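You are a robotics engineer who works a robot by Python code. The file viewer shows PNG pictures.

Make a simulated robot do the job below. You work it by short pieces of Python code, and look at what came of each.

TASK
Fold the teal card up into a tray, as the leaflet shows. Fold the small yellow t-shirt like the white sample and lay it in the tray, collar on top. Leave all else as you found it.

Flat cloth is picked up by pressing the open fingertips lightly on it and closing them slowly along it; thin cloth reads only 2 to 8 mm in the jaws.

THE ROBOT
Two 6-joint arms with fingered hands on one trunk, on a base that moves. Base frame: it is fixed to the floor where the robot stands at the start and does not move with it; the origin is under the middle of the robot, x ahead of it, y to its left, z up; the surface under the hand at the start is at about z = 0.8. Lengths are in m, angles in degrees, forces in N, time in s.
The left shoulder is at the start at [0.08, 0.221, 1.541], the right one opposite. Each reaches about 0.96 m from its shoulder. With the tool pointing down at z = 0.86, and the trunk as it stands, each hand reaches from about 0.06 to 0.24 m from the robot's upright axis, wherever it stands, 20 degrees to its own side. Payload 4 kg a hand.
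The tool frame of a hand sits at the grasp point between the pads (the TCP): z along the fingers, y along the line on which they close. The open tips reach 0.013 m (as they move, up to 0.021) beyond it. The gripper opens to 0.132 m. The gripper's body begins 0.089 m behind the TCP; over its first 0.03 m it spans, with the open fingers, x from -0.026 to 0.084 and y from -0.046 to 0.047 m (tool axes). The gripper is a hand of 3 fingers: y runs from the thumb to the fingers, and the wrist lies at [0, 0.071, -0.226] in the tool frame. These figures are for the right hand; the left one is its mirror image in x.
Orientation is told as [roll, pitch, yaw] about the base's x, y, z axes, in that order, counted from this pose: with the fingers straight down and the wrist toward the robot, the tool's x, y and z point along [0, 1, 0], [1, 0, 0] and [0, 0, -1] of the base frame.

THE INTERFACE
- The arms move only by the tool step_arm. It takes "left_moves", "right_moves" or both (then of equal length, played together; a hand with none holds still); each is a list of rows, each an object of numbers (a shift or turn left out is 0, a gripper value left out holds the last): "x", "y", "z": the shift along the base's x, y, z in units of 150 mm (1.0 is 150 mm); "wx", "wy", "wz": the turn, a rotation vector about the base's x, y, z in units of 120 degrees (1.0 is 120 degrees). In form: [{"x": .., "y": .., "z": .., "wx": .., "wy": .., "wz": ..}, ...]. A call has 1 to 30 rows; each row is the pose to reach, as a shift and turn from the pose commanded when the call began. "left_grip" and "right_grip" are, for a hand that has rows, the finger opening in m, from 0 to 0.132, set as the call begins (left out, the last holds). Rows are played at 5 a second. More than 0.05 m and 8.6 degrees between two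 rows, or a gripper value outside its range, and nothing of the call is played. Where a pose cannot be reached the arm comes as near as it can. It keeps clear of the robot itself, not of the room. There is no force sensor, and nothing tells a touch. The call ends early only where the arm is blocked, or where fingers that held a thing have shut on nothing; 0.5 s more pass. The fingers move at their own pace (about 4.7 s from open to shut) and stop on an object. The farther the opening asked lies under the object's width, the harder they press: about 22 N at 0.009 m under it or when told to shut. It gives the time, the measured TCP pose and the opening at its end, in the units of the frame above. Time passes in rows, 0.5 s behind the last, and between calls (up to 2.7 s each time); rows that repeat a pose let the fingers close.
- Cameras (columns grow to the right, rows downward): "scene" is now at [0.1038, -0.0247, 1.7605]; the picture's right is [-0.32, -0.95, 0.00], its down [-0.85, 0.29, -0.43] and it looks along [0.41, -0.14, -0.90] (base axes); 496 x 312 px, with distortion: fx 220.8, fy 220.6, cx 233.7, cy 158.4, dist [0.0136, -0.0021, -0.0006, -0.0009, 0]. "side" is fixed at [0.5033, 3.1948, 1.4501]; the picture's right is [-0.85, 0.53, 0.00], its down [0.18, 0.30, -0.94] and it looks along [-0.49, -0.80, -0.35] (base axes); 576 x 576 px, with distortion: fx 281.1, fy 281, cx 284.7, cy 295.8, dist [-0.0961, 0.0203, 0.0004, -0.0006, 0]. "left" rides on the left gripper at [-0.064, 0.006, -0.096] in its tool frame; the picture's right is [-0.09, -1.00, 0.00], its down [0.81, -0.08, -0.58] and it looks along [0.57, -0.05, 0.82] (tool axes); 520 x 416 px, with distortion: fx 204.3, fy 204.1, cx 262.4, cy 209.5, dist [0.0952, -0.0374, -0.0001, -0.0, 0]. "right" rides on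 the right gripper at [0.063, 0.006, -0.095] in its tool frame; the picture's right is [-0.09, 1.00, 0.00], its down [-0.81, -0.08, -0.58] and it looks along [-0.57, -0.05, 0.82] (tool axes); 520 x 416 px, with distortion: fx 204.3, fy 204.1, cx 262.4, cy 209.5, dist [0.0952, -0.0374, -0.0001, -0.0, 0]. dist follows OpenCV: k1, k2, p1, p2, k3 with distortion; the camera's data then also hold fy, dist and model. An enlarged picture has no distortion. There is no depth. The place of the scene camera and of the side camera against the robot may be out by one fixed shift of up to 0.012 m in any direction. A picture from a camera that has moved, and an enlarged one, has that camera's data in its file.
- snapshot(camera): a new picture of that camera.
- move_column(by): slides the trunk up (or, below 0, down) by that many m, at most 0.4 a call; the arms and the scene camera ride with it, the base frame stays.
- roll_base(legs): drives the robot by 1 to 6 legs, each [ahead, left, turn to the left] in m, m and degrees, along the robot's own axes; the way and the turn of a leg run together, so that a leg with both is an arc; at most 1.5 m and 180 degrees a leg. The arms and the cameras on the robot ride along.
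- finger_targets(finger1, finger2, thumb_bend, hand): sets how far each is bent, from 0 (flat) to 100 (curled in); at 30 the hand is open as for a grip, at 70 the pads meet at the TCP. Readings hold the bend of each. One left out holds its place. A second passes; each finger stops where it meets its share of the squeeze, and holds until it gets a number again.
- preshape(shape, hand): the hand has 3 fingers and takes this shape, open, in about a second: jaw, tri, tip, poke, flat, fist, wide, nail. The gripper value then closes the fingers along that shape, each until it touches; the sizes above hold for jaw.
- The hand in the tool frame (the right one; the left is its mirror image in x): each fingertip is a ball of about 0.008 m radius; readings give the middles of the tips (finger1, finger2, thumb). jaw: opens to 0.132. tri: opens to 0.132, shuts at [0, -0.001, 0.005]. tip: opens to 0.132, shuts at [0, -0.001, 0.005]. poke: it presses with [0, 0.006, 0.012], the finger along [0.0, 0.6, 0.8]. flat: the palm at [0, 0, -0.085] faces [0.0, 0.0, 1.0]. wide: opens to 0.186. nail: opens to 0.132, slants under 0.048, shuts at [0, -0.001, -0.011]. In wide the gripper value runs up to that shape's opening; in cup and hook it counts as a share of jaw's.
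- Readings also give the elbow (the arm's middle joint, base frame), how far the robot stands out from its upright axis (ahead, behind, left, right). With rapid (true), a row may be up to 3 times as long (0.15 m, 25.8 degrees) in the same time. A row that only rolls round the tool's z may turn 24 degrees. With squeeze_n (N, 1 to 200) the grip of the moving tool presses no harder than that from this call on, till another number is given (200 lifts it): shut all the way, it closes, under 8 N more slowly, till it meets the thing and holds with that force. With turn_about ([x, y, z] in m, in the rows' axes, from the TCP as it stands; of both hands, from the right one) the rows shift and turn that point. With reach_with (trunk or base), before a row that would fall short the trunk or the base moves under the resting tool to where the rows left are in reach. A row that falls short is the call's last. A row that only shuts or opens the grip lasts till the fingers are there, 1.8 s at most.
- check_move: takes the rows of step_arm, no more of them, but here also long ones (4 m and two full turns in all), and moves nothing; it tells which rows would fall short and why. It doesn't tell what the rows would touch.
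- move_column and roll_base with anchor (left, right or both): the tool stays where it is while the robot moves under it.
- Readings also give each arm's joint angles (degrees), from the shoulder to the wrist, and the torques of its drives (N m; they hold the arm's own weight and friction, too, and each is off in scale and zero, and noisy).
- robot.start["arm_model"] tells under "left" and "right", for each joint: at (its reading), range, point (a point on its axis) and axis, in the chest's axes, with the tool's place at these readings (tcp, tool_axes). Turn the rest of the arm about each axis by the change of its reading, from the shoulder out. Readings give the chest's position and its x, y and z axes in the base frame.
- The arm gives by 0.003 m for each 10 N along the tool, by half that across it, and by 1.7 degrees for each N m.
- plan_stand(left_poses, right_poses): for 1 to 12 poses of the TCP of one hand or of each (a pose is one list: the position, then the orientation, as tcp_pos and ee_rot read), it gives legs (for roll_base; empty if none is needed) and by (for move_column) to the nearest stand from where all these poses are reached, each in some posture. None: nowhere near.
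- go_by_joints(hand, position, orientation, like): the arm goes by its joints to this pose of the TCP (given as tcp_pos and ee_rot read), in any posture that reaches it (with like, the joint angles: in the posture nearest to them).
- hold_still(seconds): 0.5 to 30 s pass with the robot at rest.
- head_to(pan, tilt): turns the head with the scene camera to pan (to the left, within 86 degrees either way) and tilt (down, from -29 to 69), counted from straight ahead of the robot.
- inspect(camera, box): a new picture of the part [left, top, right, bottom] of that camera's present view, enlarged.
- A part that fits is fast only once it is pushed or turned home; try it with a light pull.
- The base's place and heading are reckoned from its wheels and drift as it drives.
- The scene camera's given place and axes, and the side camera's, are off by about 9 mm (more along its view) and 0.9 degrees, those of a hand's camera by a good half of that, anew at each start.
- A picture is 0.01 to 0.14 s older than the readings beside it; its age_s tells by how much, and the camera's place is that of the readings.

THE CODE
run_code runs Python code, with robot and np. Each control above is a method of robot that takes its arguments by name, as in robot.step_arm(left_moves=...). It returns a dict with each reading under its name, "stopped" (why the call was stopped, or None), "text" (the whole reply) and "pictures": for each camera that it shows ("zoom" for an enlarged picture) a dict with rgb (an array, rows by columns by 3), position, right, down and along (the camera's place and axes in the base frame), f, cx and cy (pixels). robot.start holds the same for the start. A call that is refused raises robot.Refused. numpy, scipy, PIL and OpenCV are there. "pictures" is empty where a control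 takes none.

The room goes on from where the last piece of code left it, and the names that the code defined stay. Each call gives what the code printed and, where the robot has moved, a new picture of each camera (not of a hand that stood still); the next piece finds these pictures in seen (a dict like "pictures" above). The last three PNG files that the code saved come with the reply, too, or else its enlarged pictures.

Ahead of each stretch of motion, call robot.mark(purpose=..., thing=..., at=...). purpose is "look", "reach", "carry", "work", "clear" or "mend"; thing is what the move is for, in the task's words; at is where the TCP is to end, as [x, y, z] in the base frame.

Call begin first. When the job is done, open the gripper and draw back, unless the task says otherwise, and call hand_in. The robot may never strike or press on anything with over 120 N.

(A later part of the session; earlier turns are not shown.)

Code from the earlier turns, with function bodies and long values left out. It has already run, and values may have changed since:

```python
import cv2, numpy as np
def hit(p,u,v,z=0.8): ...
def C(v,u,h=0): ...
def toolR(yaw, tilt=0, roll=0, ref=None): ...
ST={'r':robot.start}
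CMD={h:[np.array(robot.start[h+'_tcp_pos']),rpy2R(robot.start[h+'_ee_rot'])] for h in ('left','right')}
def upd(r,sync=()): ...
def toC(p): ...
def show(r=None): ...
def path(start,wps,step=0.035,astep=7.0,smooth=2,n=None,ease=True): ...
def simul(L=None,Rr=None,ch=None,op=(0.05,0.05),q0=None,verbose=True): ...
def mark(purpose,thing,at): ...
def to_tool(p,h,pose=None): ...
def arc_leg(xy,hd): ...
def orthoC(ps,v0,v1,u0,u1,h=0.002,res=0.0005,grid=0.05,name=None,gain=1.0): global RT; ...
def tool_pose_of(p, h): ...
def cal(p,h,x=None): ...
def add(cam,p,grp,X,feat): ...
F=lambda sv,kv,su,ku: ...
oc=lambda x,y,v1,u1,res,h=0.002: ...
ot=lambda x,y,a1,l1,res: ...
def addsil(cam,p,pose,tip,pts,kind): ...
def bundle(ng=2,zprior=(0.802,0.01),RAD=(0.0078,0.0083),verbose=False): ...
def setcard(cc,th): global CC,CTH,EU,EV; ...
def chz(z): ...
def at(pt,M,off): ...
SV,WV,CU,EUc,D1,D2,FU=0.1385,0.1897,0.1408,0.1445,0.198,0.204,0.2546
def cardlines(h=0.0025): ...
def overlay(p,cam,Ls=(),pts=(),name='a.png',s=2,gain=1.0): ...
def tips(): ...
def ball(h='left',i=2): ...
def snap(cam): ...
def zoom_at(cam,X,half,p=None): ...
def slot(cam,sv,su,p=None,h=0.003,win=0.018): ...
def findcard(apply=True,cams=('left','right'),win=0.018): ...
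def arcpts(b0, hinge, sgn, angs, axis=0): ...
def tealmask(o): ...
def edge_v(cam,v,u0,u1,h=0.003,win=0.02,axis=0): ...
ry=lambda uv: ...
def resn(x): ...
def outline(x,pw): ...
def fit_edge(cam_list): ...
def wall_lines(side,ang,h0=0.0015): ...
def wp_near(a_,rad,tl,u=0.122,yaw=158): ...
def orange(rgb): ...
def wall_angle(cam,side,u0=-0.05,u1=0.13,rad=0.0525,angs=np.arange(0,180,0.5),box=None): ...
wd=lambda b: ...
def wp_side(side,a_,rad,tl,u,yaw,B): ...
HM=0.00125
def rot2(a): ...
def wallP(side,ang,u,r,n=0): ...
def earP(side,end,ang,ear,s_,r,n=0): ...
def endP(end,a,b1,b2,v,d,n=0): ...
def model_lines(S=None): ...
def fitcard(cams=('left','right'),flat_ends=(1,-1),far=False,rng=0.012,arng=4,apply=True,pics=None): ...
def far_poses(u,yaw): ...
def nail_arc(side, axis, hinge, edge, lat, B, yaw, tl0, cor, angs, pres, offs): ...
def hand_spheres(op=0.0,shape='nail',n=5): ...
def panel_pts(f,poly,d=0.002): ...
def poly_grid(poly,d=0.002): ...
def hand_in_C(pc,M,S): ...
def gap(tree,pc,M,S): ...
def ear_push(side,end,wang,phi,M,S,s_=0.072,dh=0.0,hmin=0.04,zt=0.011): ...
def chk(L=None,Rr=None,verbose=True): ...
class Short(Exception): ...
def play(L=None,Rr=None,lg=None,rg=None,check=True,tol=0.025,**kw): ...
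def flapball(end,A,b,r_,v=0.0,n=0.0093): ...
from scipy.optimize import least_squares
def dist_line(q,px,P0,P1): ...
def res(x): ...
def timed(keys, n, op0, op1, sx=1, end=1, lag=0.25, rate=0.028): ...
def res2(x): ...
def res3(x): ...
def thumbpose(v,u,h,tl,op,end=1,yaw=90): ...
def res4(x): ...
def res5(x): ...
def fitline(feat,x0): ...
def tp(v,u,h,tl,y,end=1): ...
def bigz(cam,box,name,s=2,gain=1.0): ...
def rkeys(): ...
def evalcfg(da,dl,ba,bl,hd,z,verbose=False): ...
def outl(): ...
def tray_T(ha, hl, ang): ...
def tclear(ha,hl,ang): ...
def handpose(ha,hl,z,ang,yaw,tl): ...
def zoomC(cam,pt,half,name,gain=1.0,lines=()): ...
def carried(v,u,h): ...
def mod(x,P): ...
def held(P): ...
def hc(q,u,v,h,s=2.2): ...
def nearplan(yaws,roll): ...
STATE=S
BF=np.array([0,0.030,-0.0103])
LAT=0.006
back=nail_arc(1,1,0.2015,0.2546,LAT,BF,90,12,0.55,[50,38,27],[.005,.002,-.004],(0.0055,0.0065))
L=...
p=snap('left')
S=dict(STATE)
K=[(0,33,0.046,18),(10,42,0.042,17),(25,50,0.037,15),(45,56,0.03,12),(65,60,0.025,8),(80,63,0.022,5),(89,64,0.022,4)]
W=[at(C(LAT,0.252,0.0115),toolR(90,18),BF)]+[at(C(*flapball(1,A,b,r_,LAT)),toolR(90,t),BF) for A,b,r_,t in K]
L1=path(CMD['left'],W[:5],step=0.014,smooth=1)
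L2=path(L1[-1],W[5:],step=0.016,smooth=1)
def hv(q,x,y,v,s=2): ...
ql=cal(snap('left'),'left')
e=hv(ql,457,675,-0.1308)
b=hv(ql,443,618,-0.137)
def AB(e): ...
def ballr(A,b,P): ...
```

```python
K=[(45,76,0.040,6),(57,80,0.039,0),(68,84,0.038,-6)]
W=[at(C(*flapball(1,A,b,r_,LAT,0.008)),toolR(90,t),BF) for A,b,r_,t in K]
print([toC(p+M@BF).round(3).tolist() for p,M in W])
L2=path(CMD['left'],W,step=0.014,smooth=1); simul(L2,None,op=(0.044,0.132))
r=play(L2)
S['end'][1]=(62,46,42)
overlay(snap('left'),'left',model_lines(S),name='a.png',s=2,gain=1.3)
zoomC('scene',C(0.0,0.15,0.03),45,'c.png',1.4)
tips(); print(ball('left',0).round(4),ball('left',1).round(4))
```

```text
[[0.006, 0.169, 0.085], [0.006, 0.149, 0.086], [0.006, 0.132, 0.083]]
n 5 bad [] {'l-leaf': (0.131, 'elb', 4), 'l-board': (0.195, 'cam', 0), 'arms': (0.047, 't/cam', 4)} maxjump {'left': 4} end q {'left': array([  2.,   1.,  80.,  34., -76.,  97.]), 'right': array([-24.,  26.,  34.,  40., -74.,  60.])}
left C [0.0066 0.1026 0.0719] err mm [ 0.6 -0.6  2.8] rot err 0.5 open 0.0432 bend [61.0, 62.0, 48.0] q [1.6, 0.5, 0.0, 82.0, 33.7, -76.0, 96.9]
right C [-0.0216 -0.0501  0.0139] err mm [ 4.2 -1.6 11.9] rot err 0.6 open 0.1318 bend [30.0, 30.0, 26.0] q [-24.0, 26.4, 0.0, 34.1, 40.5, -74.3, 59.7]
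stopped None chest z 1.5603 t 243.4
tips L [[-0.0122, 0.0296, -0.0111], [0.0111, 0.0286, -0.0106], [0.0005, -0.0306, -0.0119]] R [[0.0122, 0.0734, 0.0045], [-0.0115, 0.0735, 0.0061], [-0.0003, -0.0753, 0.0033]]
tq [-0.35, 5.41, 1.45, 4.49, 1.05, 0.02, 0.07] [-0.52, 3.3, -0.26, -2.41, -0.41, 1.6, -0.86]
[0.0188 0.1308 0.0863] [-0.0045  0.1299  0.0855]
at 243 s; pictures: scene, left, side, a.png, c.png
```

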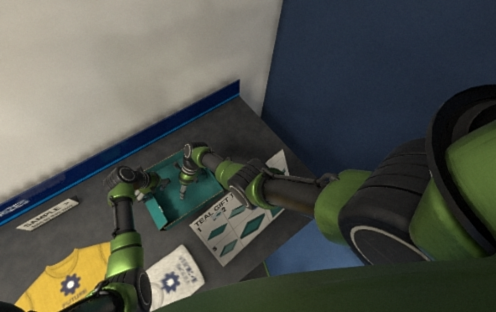

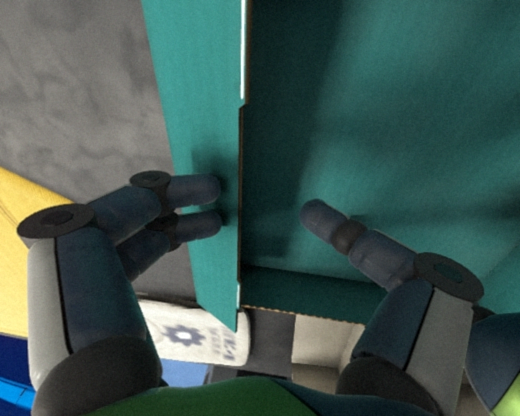

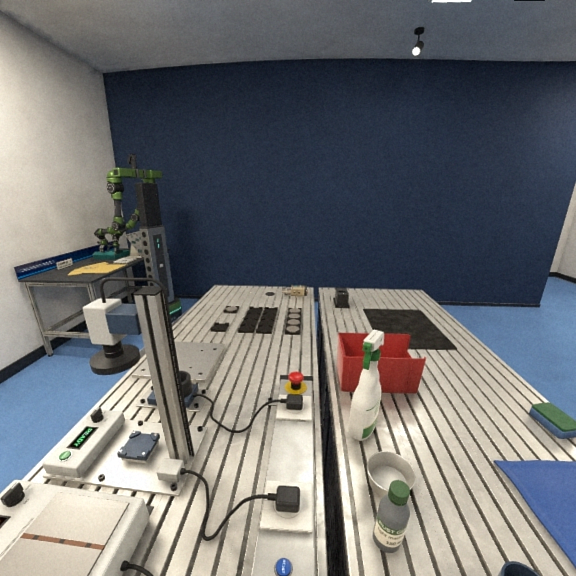

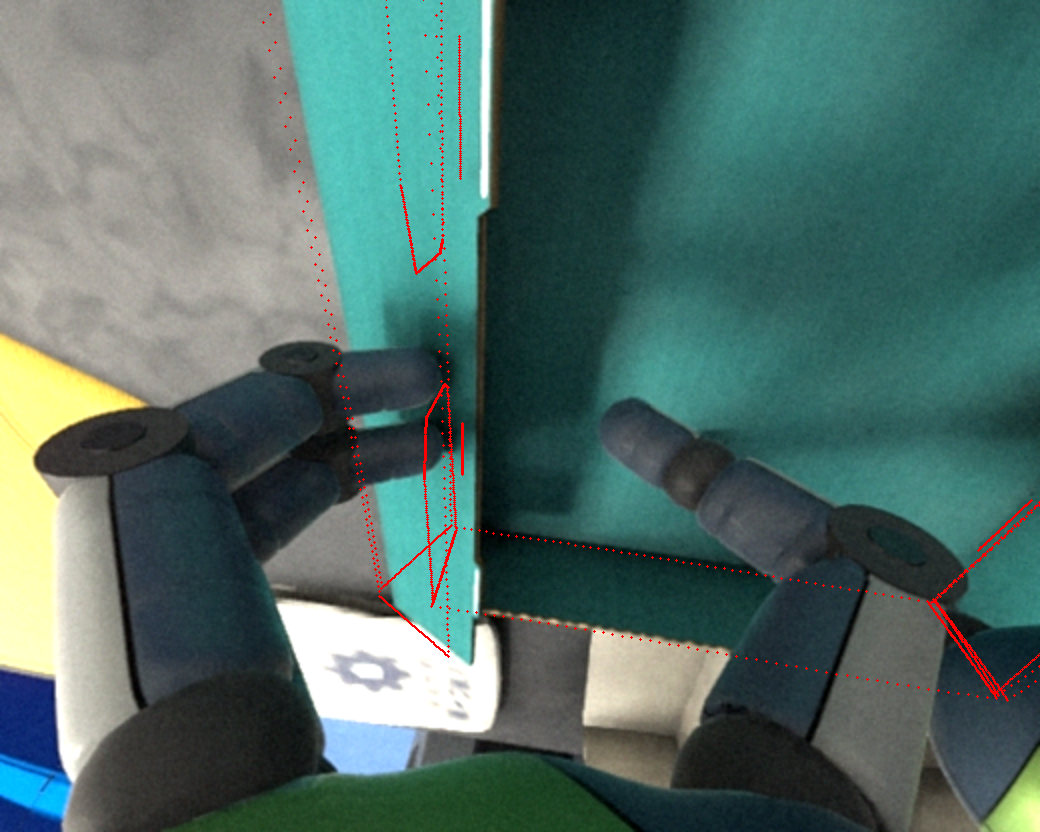

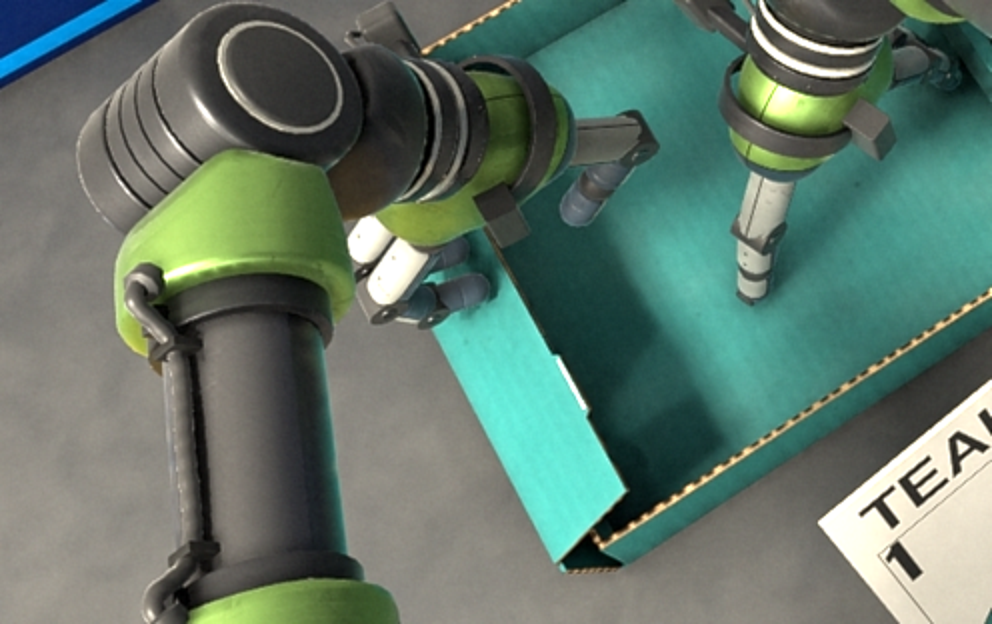

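```python
ql=cal(snap('left'),'left')
e=hv(ql,472,666,-0.1308); print(e.round(4),AB(e),ballr(*AB(e),ball('left',0)))
print({k:ST['r'][k] for k in ST['r'] if 'left' in k})
```

```text
[-0.1308  0.1131  0.0826] [73.6 78.1] (np.float64(0.0355), np.float64(0.0116))
{'left_tcp_pos': [0.6174, -0.477, 0.8719], 'left_ee_rot': [-0.4, -6.3, 51.5], 'left_opening': 0.0432, 'left_shape': 'nail', 'left_bend': [61.0, 62.0, 48.0], 'left_fingertips': [[-0.0122, 0.0296, -0.0111], [0.0111, 0.0286, -0.0106], [0.0005, -0.0306, -0.0119]], 'left_joint angles': [1.6, 0.5, 0.0, 82.0, 33.7, -76.0, 96.9], 'left_joint torques': [-0.35, 5.41, 1.45, 4.49, 1.05, 0.02, 0.07], 'left_elbow': [0.44, -0.178, 1.186], "left joints allow a turn about the tool's z of": [80.0, -60.0], 'trunk travel left (down, up)': [-0.813, 0.027]}
at 243 s; pictures: none, as the robot has not moved
```

```python
W=[at(C(LAT,0.16,0.091),toolR(90,3),BF),at(C(LAT,0.195,0.089),toolR(92,11),BF),at(C(LAT,0.232,0.092),toolR(95,18),BF),(C(0.004,0.232,0.11),toolR(98,24))]
L=path(CMD['left'],W,step=0.026); simul(L,None,op=(0.044,0.132))
mark('clear','teal card: left end wall',L[-1][0])
r=play(L)
r=upd(robot.preshape(shape='jaw',hand='left')); show(r)
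S['end'][1]=(30,18,16)
overlay(snap('left'),'left',model_lines(S),name='a.png',s=2,gain=1.3)
zoomC('scene',C(0.0,0.15,0.03),45,'c.png',1.4)
```

```text
n 7 bad [] {'l-leaf': (0.141, 'elb', 0), 'l-board': (0.196, 'cam', 2), 'arms': (0.058, 't/wrist', 0)} maxjump {'left': 7} end q {'left': array([ 39.,   1.,  78.,  61., -99.,  74.]), 'right': array([-24.,  26.,  34.,  40., -74.,  60.])}
left C [0.0049 0.2315 0.1099] err mm [ 0.9 -0.5 -0.1] rot err 0.2 open 0.0435 bend [61.0, 61.0, 48.0] q [38.8, 0.9, 0.0, 78.7, 61.2, -99.0, 73.6]
right C [-0.0215 -0.0499  0.0136] err mm [ 4.3 -1.4 11.6] rot err 0.7 open 0.1315 bend [29.0, 30.0, 30.0] q [-24.0, 26.3, 0.0, 34.1, 40.4, -74.2, 59.8]
stopped None chest z 1.5602 t 246.4
left C [0.005  0.2317 0.1098] err mm [ 1.  -0.3 -0.2] rot err 0.2 open 0.1293 bend [32.0, 32.0, 30.0] q [38.8, 0.9, 0.0, 78.7, 61.2, -99.0, 73.6]
right C [-0.0215 -0.0496  0.0133] err mm [ 4.2 -1.2 11.3] rot err 0.6 open 0.1302 bend [30.0, 30.0, 31.0] q [-24.0, 26.3, 0.0, 34.0, 40.5, -74.2, 59.6]
stopped None chest z 1.5602 t 247.3
at 247 s; pictures: scene, left, side, a.png, c.png
```

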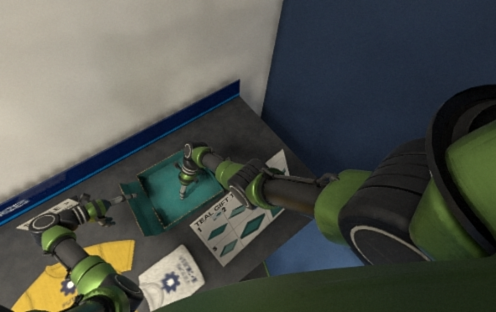

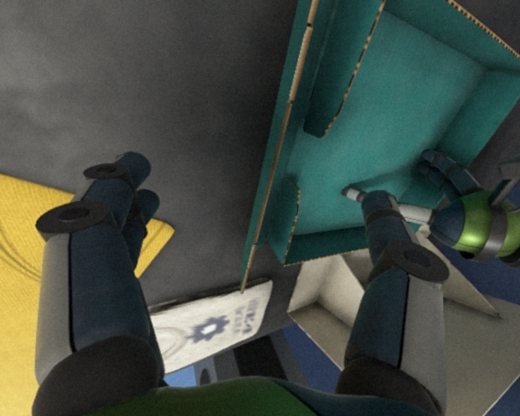

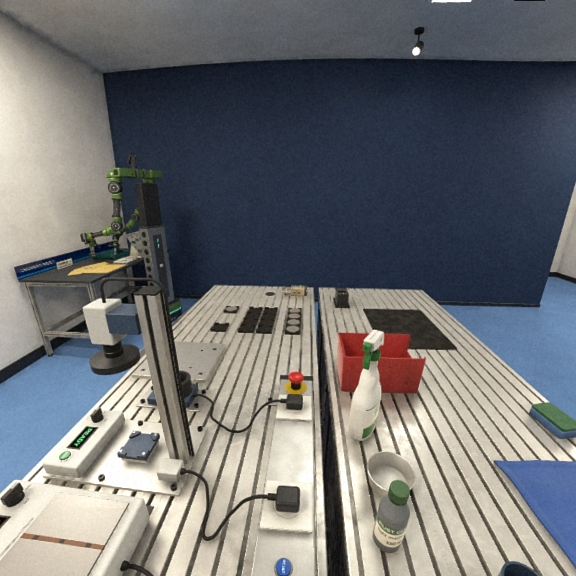

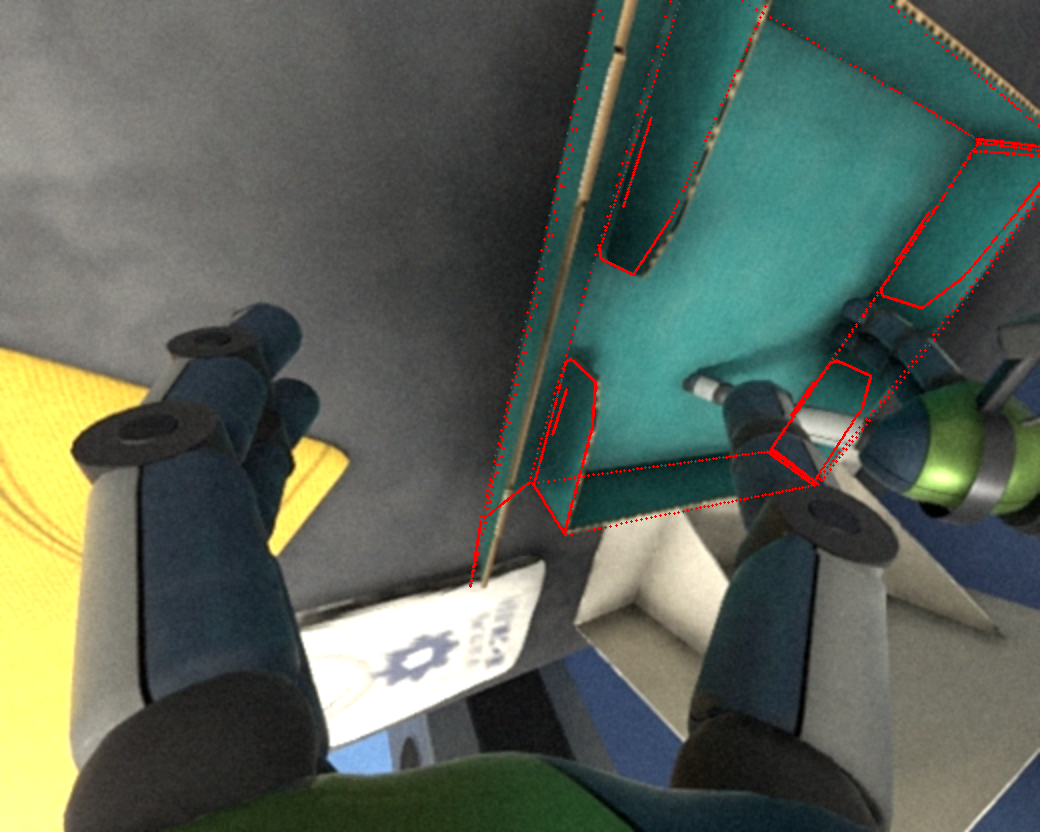

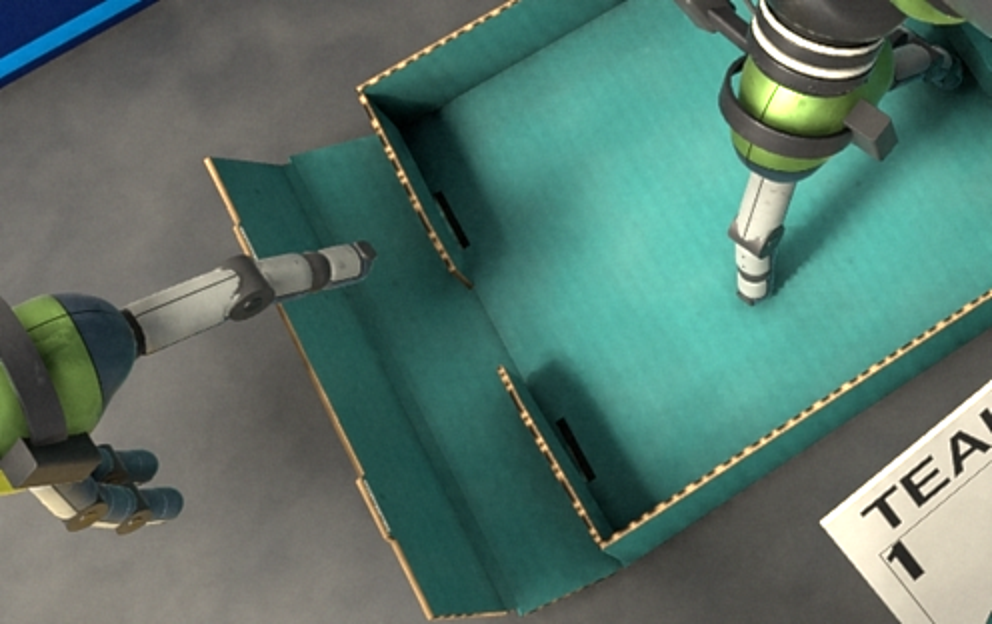

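```python
ql=cal(snap('left'),'left')
e=hv(ql,485,586,-0.1308); print(e.round(4),AB(e))
OP=0.040
def thp(A,b,r_,tl,op=OP,n=0.0093,yaw=90,v=0.0):
    P=flapball(1,A,b,r_,v,n); return thumbpose(P[0],P[1],P[2],tl,op,1,yaw)
def fing(pose,op): return toC(pose[0]+pose[1]@np.array([0,op/2+0.008,0.005]))
def thum(pose,op): return toC(pose[0]+pose[1]@np.array([0,-op/2-0.009,0.004]))
Pst=thp(30,42,0.036,34,n=0.017,yaw=100)
La=path(CMD['left'],[(C(0.0,0.258,0.105),toolR(100,28)),(C(0.0,0.262,0.075),toolR(100,32)),Pst],n=16,ease=False)
for k,P in enumerate(La):
    op=max(OP,0.13-0.028*(0.2*(k+1)+0.25)); print(k,round(op,3),thum(P,op).round(3),fing(P,op).round(3))
K=[(32,44,.036,34,100),(48,58,.035,35,97),(62,72,.034,35,93),(74,84,.035,35,90)]
W=[thp(A,b,r_,t,yaw=y) for A,b,r_,t,y in K]
for P in W: print(thum(P,OP).round(3),fing(P,OP).round(3))
Lb=path(Pst,W,step=0.018,smooth=1)
simul(La+Lb,None,op=(0.06,0.132)); print(chk(La+Lb,None,False),len(Lb))
```

```text
[-0.1308  0.2096  0.0794] [27.7 46.7]
0 0.117 [0.012 0.174 0.134] [-0.005  0.295  0.077]
1 0.112 [0.012 0.182 0.132] [-0.006  0.297  0.076]
2 0.106 [0.011 0.19  0.131] [-0.007  0.299  0.076]
3 0.101 [0.01  0.198 0.128] [-0.007  0.3    0.074]
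4 0.095 [0.009 0.204 0.125] [-0.007  0.301  0.071]
5 0.089 [0.009 0.21  0.12 ] [-0.007  0.301  0.068]
6 0.084 [0.008 0.214 0.114] [-0.007  0.3    0.064]
7 0.078 [0.008 0.217 0.109] [-0.007  0.298  0.06 ]
8 0.073 [0.007 0.22  0.103] [-0.006  0.295  0.056]
9 0.067 [0.006 0.222 0.096] [-0.006  0.292  0.052]
10 0.061 [0.005 0.224 0.09 ] [-0.006  0.289  0.048]
11 0.056 [0.004 0.225 0.084] [-0.006  0.285  0.044]
12 0.05 [0.003 0.225 0.078] [-0.006  0.28   0.041]
13 0.045 [0.002 0.225 0.073] [-0.007  0.275  0.038]
14 0.04 [0.001 0.225 0.067] [-0.007  0.271  0.035]
15 0.04 [0.    0.223 0.063] [-0.008  0.269  0.03 ]
[-0.     0.212  0.068] [-0.008  0.258  0.036]
[-0.     0.181  0.084] [-0.006  0.227  0.051]
[0.    0.151 0.087] [-0.002  0.197  0.053]
[0.    0.127 0.081] [-0.     0.173  0.047]
n 23 bad [] {'l-leaf': (0.2, 'elb', 22), 'l-board': (0.194, 'cam', 22), 'arms': (0.097, 't2/t', 22)} maxjump {'left': 3} end q {'left': array([ 31.,   7.,  57.,  69., -97.,  61.]), 'right': array([-24.,  26.,  34.,  40., -74.,  60.])}
True 7
at 247 s; pictures: scene, side
```

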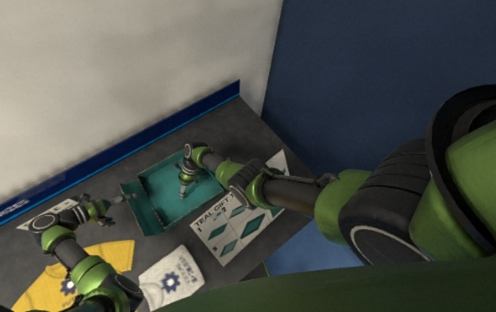

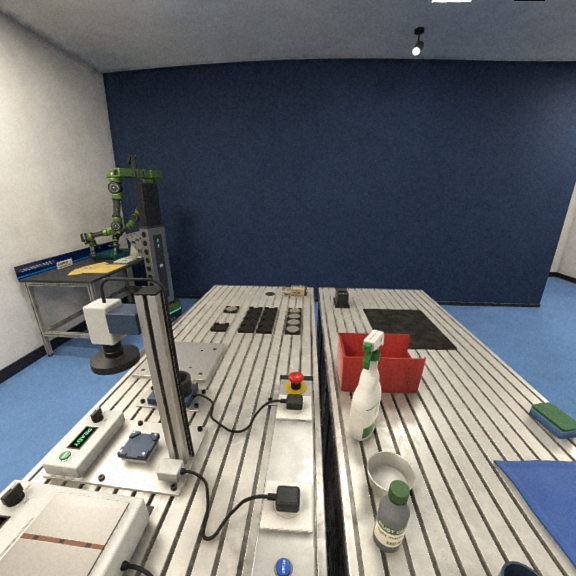

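```python
mark('work','teal card: left end wall',Lb[-1][0])
r=play(La+Lb,lg=OP)
S['end'][1]=(74,44,40)
overlay(snap('left'),'left',model_lines(S),name='a.png',s=2,gain=1.3)
zoomC('scene',C(0.0,0.15,0.03),45,'c.png',1.4)
tips(); print(ball('left',0).round(4),ball('left',1).round(4),ball('left',2).round(4))
```

```text
left C [0.0009 0.1541 0.069 ] err mm [0.9 1.3 1.5] rot err 0.2 open 0.0387 bend [58.0, 58.0, 59.0] q [31.4, 6.8, 0.0, 58.0, 69.5, -97.8, 61.4]
right C [-0.0214 -0.0496  0.0134] err mm [ 4.3 -1.1 11.4] rot err 0.6 open 0.1312 bend [30.0, 30.0, 30.0] q [-24.0, 26.3, 0.0, 34.0, 40.5, -74.2, 59.6]
stopped None chest z 1.5602 t 252.5
tips L [[-0.0119, 0.028, 0.0042], [0.011, 0.0276, 0.0046], [-0.0002, -0.0276, 0.0037]] R [[0.0126, 0.0737, 0.0046], [-0.0117, 0.0746, 0.0053], [-0.0003, -0.0753, 0.0033]]
tq [-1.22, 7.26, 0.51, 4.44, 1.03, -0.46, -0.09] [-0.94, 3.92, -0.23, -1.97, -0.18, 1.51, -0.89]
[0.0128 0.1746 0.0494] [-0.0101  0.174   0.0493] [0.0012 0.1294 0.0819]
at 252 s; pictures: scene, left, side, a.png, c.png
```

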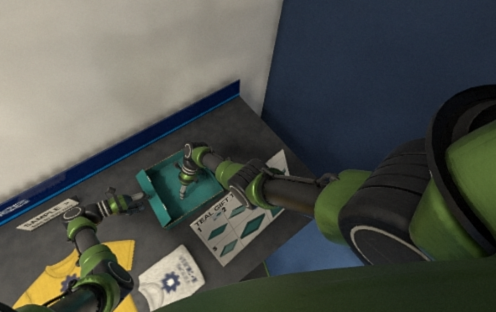

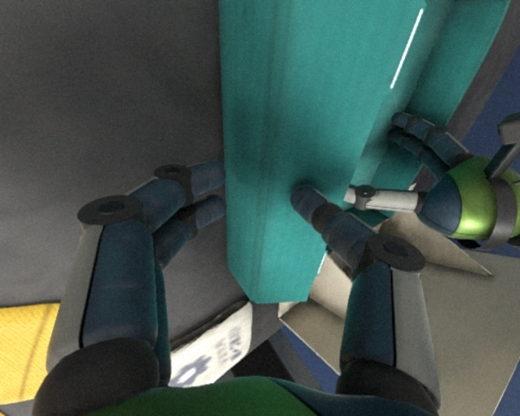

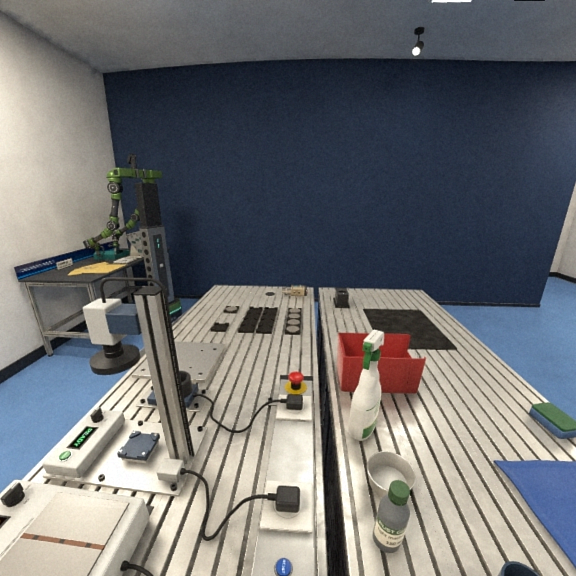

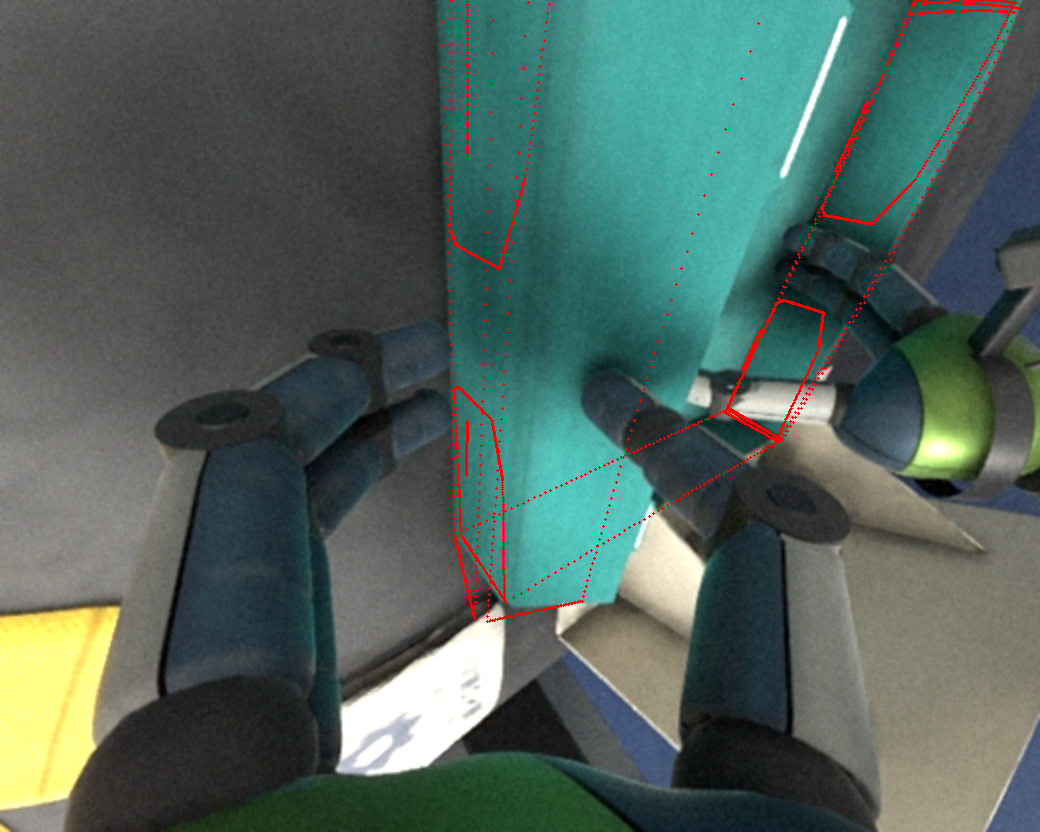

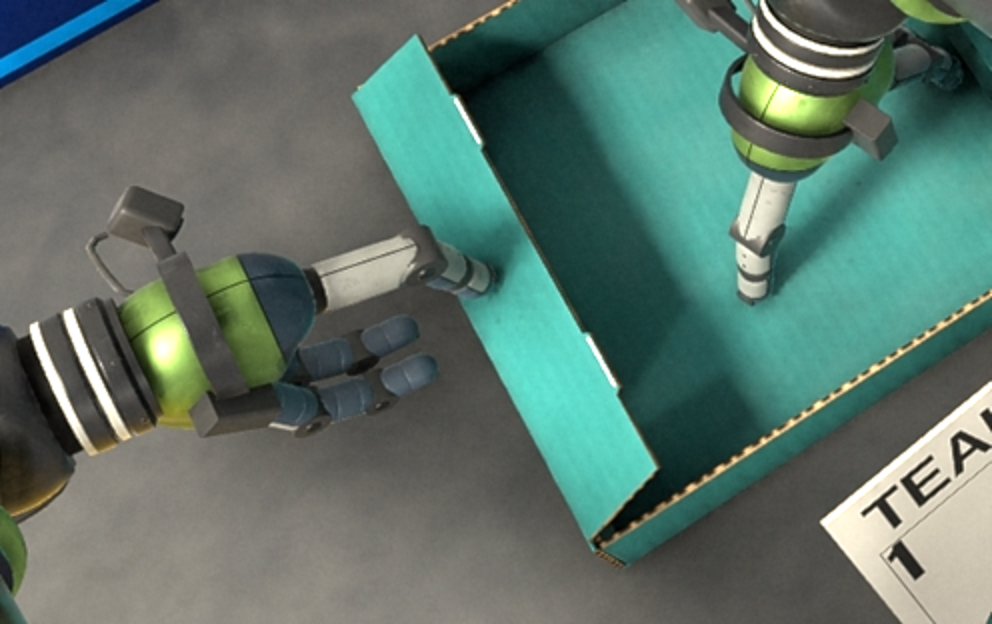

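```python
ql=cal(snap('left'),'left')
e=hv(ql,614,602,-0.1308); b2=hv(ql,510,607,-0.1335); print(e.round(4),b2.round(4),AB(e),ballr(*AB(e),ball('left',2)))
print(hv(ql,783,177,0.0575).round(4),hv(ql,845,18,0.0885).round(4))
zoomC('scene',C(-0.13,0.13,0.04),14,'c.png',1.5)
bigz('left',[200,240,340,352],'a.png',2,1.4)
```

```text
[-0.1308  0.096   0.0867] [-0.1335  0.1424  0.059 ] [92.9 55.5] (np.float64(0.0182), np.float64(0.0135))
[0.0575 0.0398 0.0597] [0.0885 0.0976 0.0885]
at 252 s; pictures: c.png, a.png
```

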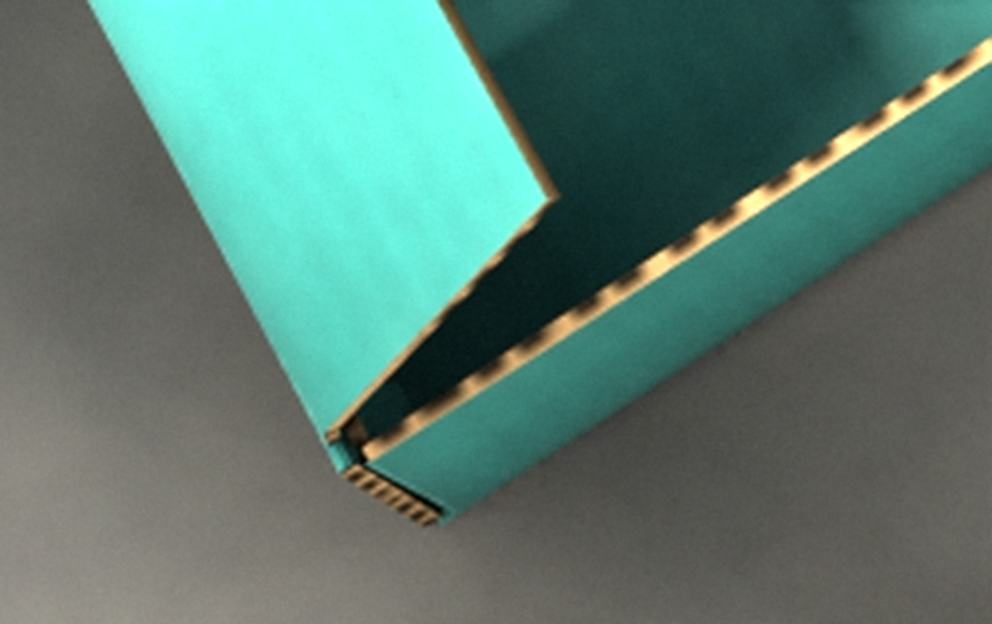

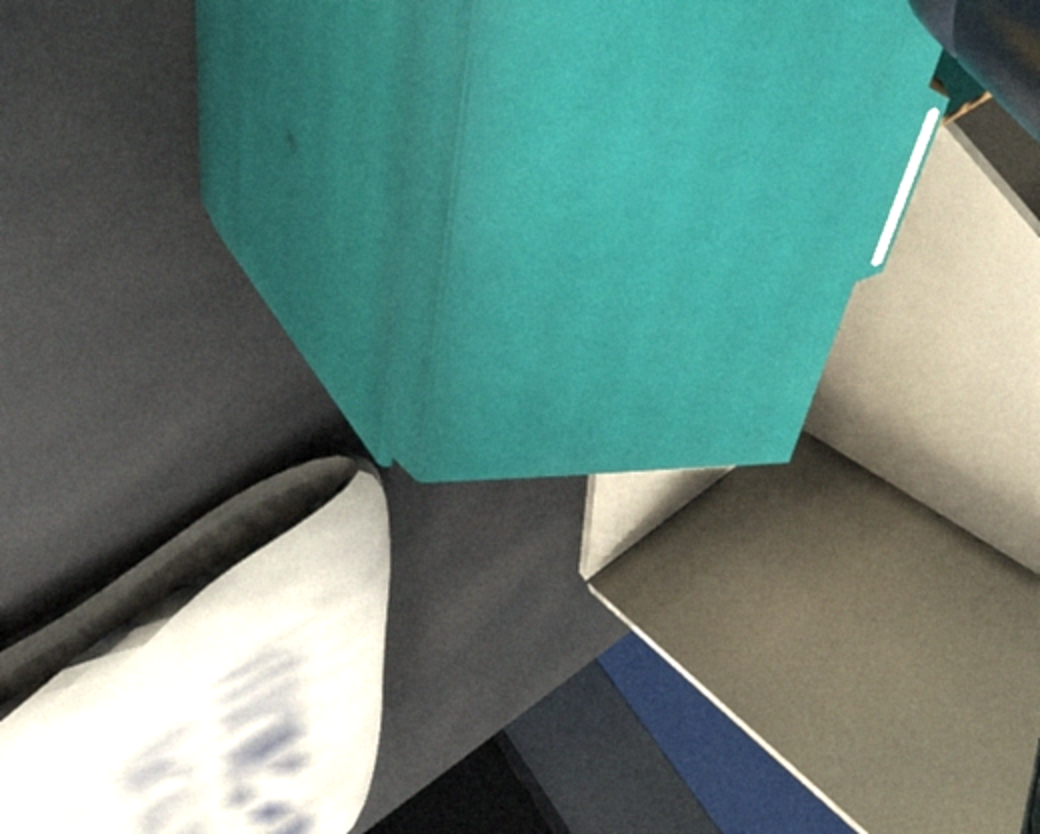

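```python
OP=0.048
K=[(90,72,.032,34),(89,90,.040,29),(87,108,.040,24)]
W=[thp(A,b,r_,t,op=OP) for A,b,r_,t in K]
for P in W: print(thum(P,OP).round(3),fing(P,OP).round(3))
Lb=path(CMD['left'],W,step=0.011,smooth=1); simul(Lb,None,op=(0.048,0.132))
mark('work','teal card: left end wall',Lb[-1][0])
r=play(Lb,lg=OP)
S['end'][1]=(87,57,51)
overlay(snap('left'),'left',model_lines(S),name='a.png',s=2,gain=1.3)
zoomC('scene',C(0.0,0.15,0.03),45,'c.png',1.4)
tips(); print(ball('left',0).round(4),ball('left',1).round(4),ball('left',2).round(4))
```

```text
[-0.     0.112  0.079] [-0.     0.166  0.042]
[0.   0.1  0.07] [0.    0.157 0.037]
[-0.     0.1    0.058] [0.    0.159 0.03 ]
n 4 bad [] {'l-leaf': (0.178, 'elb', 3), 'l-board': (0.194, 'cam', 0), 'arms': (0.077, 't2/t', 3)} maxjump {'left': 4} end q {'left': array([ 23.,   4.,  64.,  63., -87.,  67.]), 'right': array([-24.,  26.,  34.,  40., -74.,  60.])}
left C [0.0013 0.1309 0.0503] err mm [ 1.3 -1.2  2.5] rot err 0.5 open 0.0506 bend [56.0, 56.0, 54.0] q [23.3, 3.6, 0.0, 64.7, 63.1, -87.7, 66.7]
right C [-0.0215 -0.0497  0.0135] err mm [ 4.3 -1.2 11.5] rot err 0.6 open 0.1312 bend [30.0, 30.0, 30.0] q [-24.0, 26.4, 0.0, 34.0, 40.5, -74.1, 59.6]
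stopped None chest z 1.5602 t 253.9
tips L [[-0.0122, 0.0318, 0.0052], [0.0116, 0.0326, 0.0047], [0.0007, -0.036, 0.0039]] R [[0.0126, 0.0737, 0.0046], [-0.0117, 0.0746, 0.0053], [-0.0003, -0.0753, 0.0033]]
tq [-0.1, 7.31, 0.38, 4.89, 0.31, 0.35, -0.27] [-0.58, 3.05, -0.34, -1.52, -0.6, 1.48, -0.67]
[0.0137 0.1576 0.0325] [-0.0101  0.1587  0.0325] [0.0003 0.0965 0.0616]
at 254 s; pictures: scene, left, side, a.png, c.png
```

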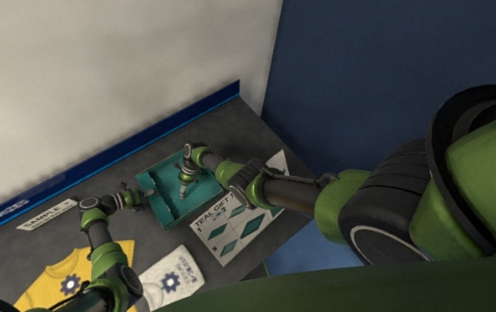

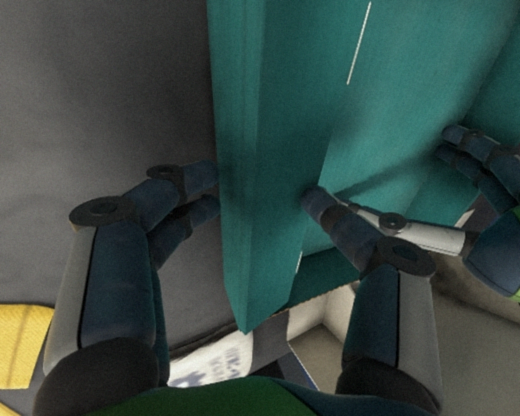

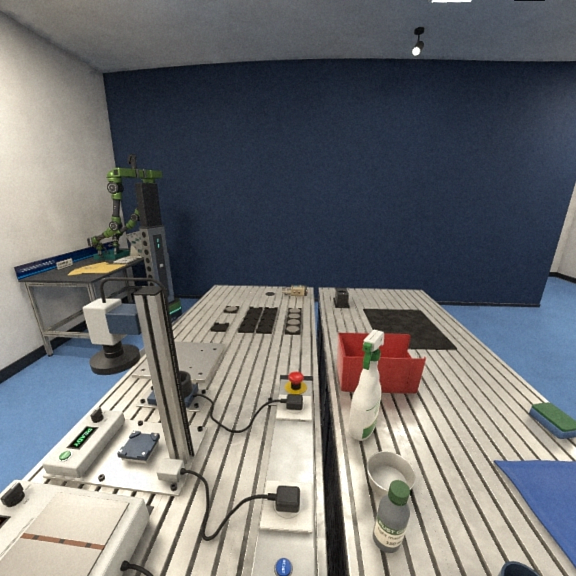

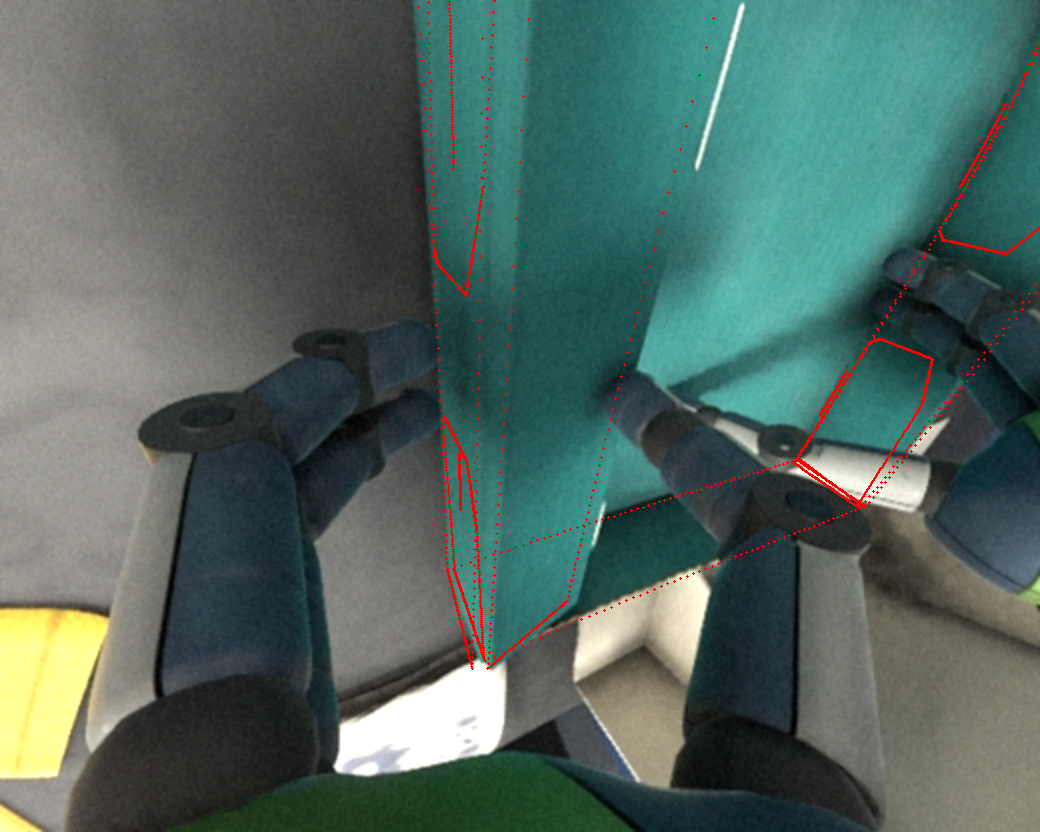

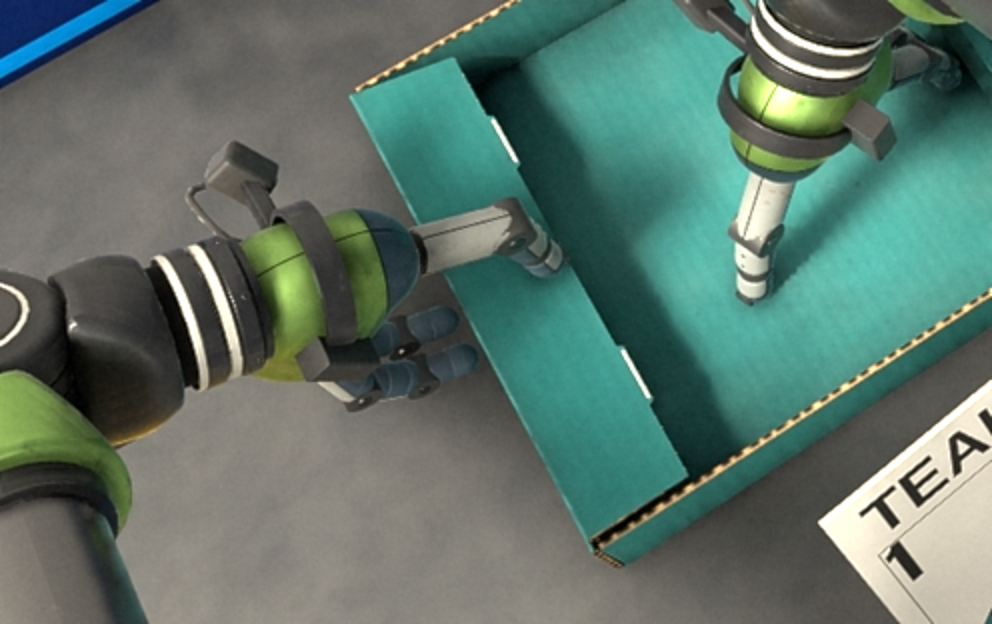

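```python
def thq(A,b,r_,tl,op,dfl=0.003): return thp(A,b,r_,tl,op=op,n=0.0093-dfl)
W=[thq(88,112,.039,19,0.041),thq(88,122,.039,14,0.040),thq(87,132,.039,8,0.040)]
for P in W: print(thum(P,0.04).round(4),fing(P,0.04).round(4))
r=play(W,lg=0.040)
tips(); print(ball('left',0).round(4),ball('left',1).round(4),ball('left',2).round(4))
S['end'][1]=(87,70,62)
overlay(snap('left'),'left',model_lines(S),name='a.png',s=2,gain=1.3)
zoomC('scene',C(0.0,0.13,0.03),40,'c.png',1.4)
```

```text
[0.     0.1019 0.0511] [0.     0.1555 0.0316]
[-0.     0.103  0.044] [0.     0.158  0.0293]
[-0.      0.1063  0.0379] [-0.      0.1626  0.029 ]
left C [0.001  0.134  0.0395] err mm [ 1.  -1.6  1.7] rot err 0.3 open 0.0429 bend [58.0, 59.0, 57.0] q [15.1, 0.9, 0.0, 72.6, 49.3, -79.1, 77.5]
right C [-0.0213 -0.05    0.0138] err mm [ 4.5 -1.5 11.8] rot err 0.7 open 0.1318 bend [30.0, 30.0, 28.0] q [-24.0, 26.4, 0.0, 34.1, 40.4, -74.2, 59.7]
stopped None chest z 1.5602 t 255.6
tips L [[-0.0121, 0.0281, 0.0044], [0.0116, 0.0274, 0.0051], [0.0005, -0.0293, 0.0036]] R [[0.0126, 0.0737, 0.0046], [-0.0122, 0.0735, 0.0061], [-0.0003, -0.0753, 0.0033]]
tq [1.04, 5.99, 0.47, 5.62, 0.02, 0.34, -0.13] [-0.59, 2.84, -0.32, -2.23, -0.39, 1.48, -0.79]
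[0.0132 0.1611 0.0312] [-0.0105  0.1604  0.0306] [0.0004 0.1045 0.0401]
at 256 s; pictures: scene, left, side, a.png, c.png
```

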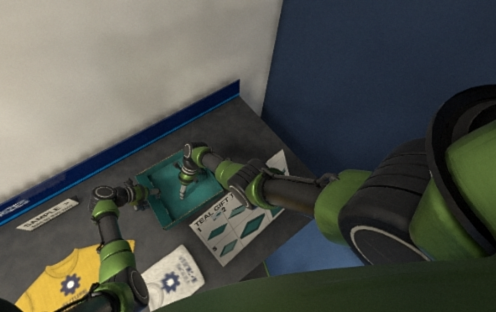

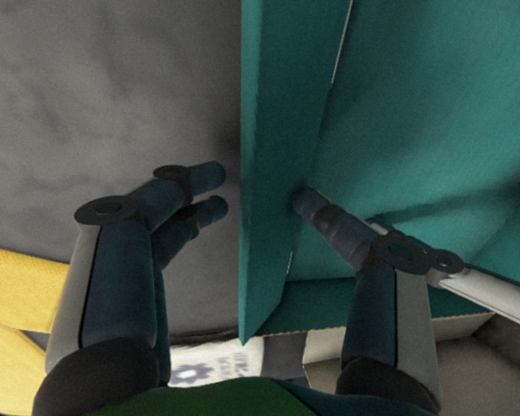

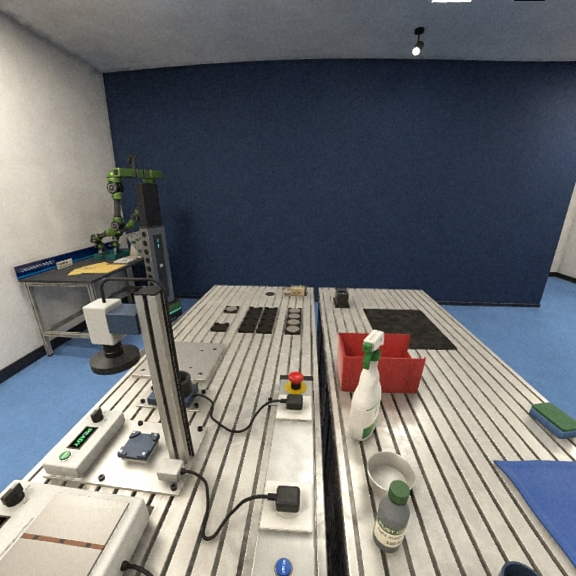

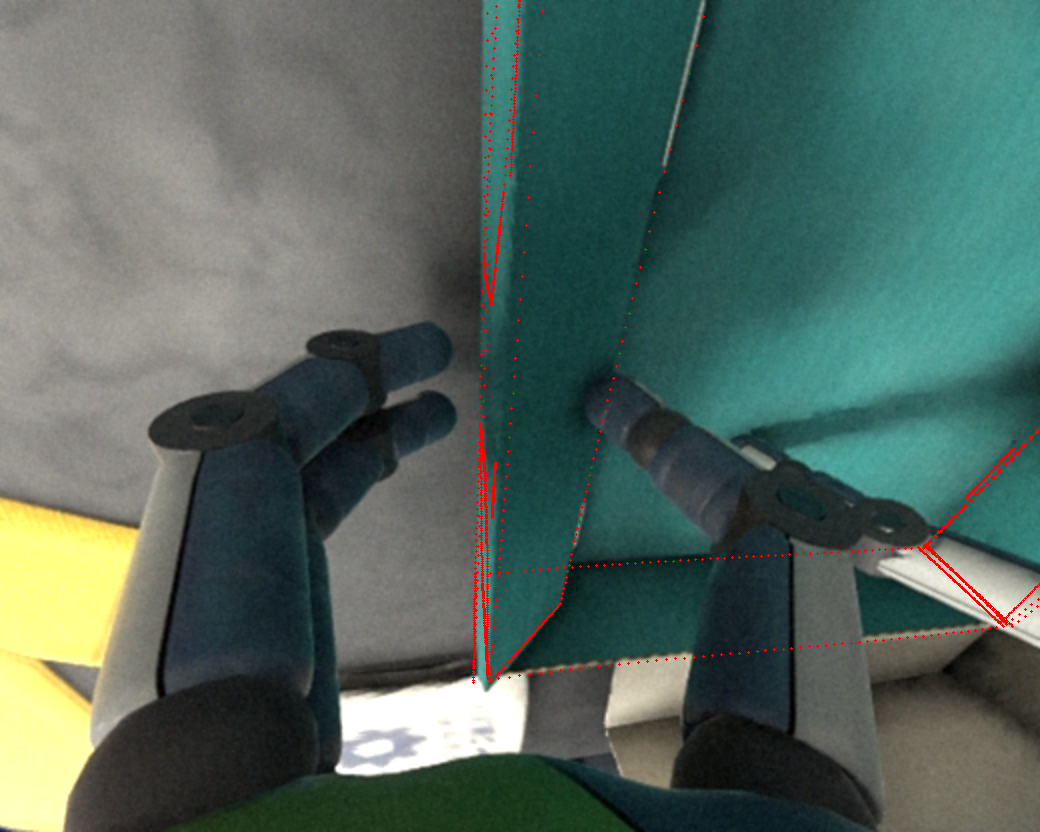

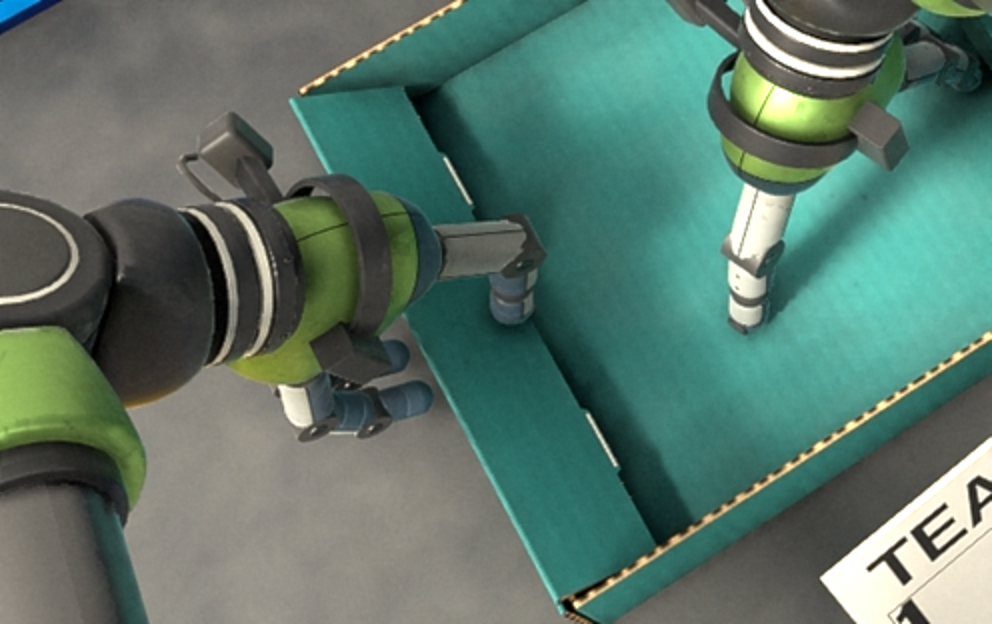

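```python
W=[thq(87,143,.039,2,0.029),thq(87,153,.039,-5,0.024),thq(87,161,.039,-12,0.024)]
for P,o in zip(W,(0.029,0.024,0.024)): print(thum(P,o).round(4),fing(P,o).round(4))
r=play(W,lg=0.024)
tips(); print(ball('left',0).round(4),ball('left',1).round(4),ball('left',2).round(4))
S['end'][1]=(87,85,75)
overlay(snap('left'),'left',model_lines(S),name='a.png',s=2,gain=1.3)
zoomC('scene',C(0.0,0.13,0.03),40,'c.png',1.4)
bigz('left',[200,0,360,128],'b.png',2,1.8)
```

```text
[0.     0.1104 0.031 ] [0.     0.1564 0.0284]
[0.     0.1152 0.0256] [0.     0.1561 0.0281]
[0.     0.1196 0.0219] [0.     0.1599 0.0294]
left C [0.0005 0.1369 0.0319] err mm [ 0.5 -2.5  1.8] rot err 0.3 open 0.0429 bend [58.0, 59.0, 57.0] q [3.3, 1.1, 0.0, 74.9, 29.1, -72.1, 93.7]
right C [-0.0214 -0.0497  0.0134] err mm [ 4.4 -1.2 11.4] rot err 0.7 open 0.1306 bend [30.0, 30.0, 31.0] q [-24.1, 26.3, 0.0, 34.1, 40.4, -74.1, 59.8]
stopped None chest z 1.5602 t 256.9
tips L [[-0.0121, 0.0281, 0.0044], [0.0116, 0.0274, 0.0051], [0.0005, -0.0293, 0.0036]] R [[0.0126, 0.0737, 0.0046], [-0.0122, 0.0747, 0.0045], [-0.0003, -0.0753, 0.0033]]
tq [1.72, 7.74, 0.26, 5.46, -0.34, 0.12, -0.04] [-0.21, 3.27, -0.36, -1.96, -0.8, 1.57, -0.67]
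[0.0126 0.1653 0.0333] [-0.0111  0.1648  0.0324] [-0.0001  0.1089  0.0224]
at 260 s; pictures: scene, left, side, a.png, c.png, b.png
```

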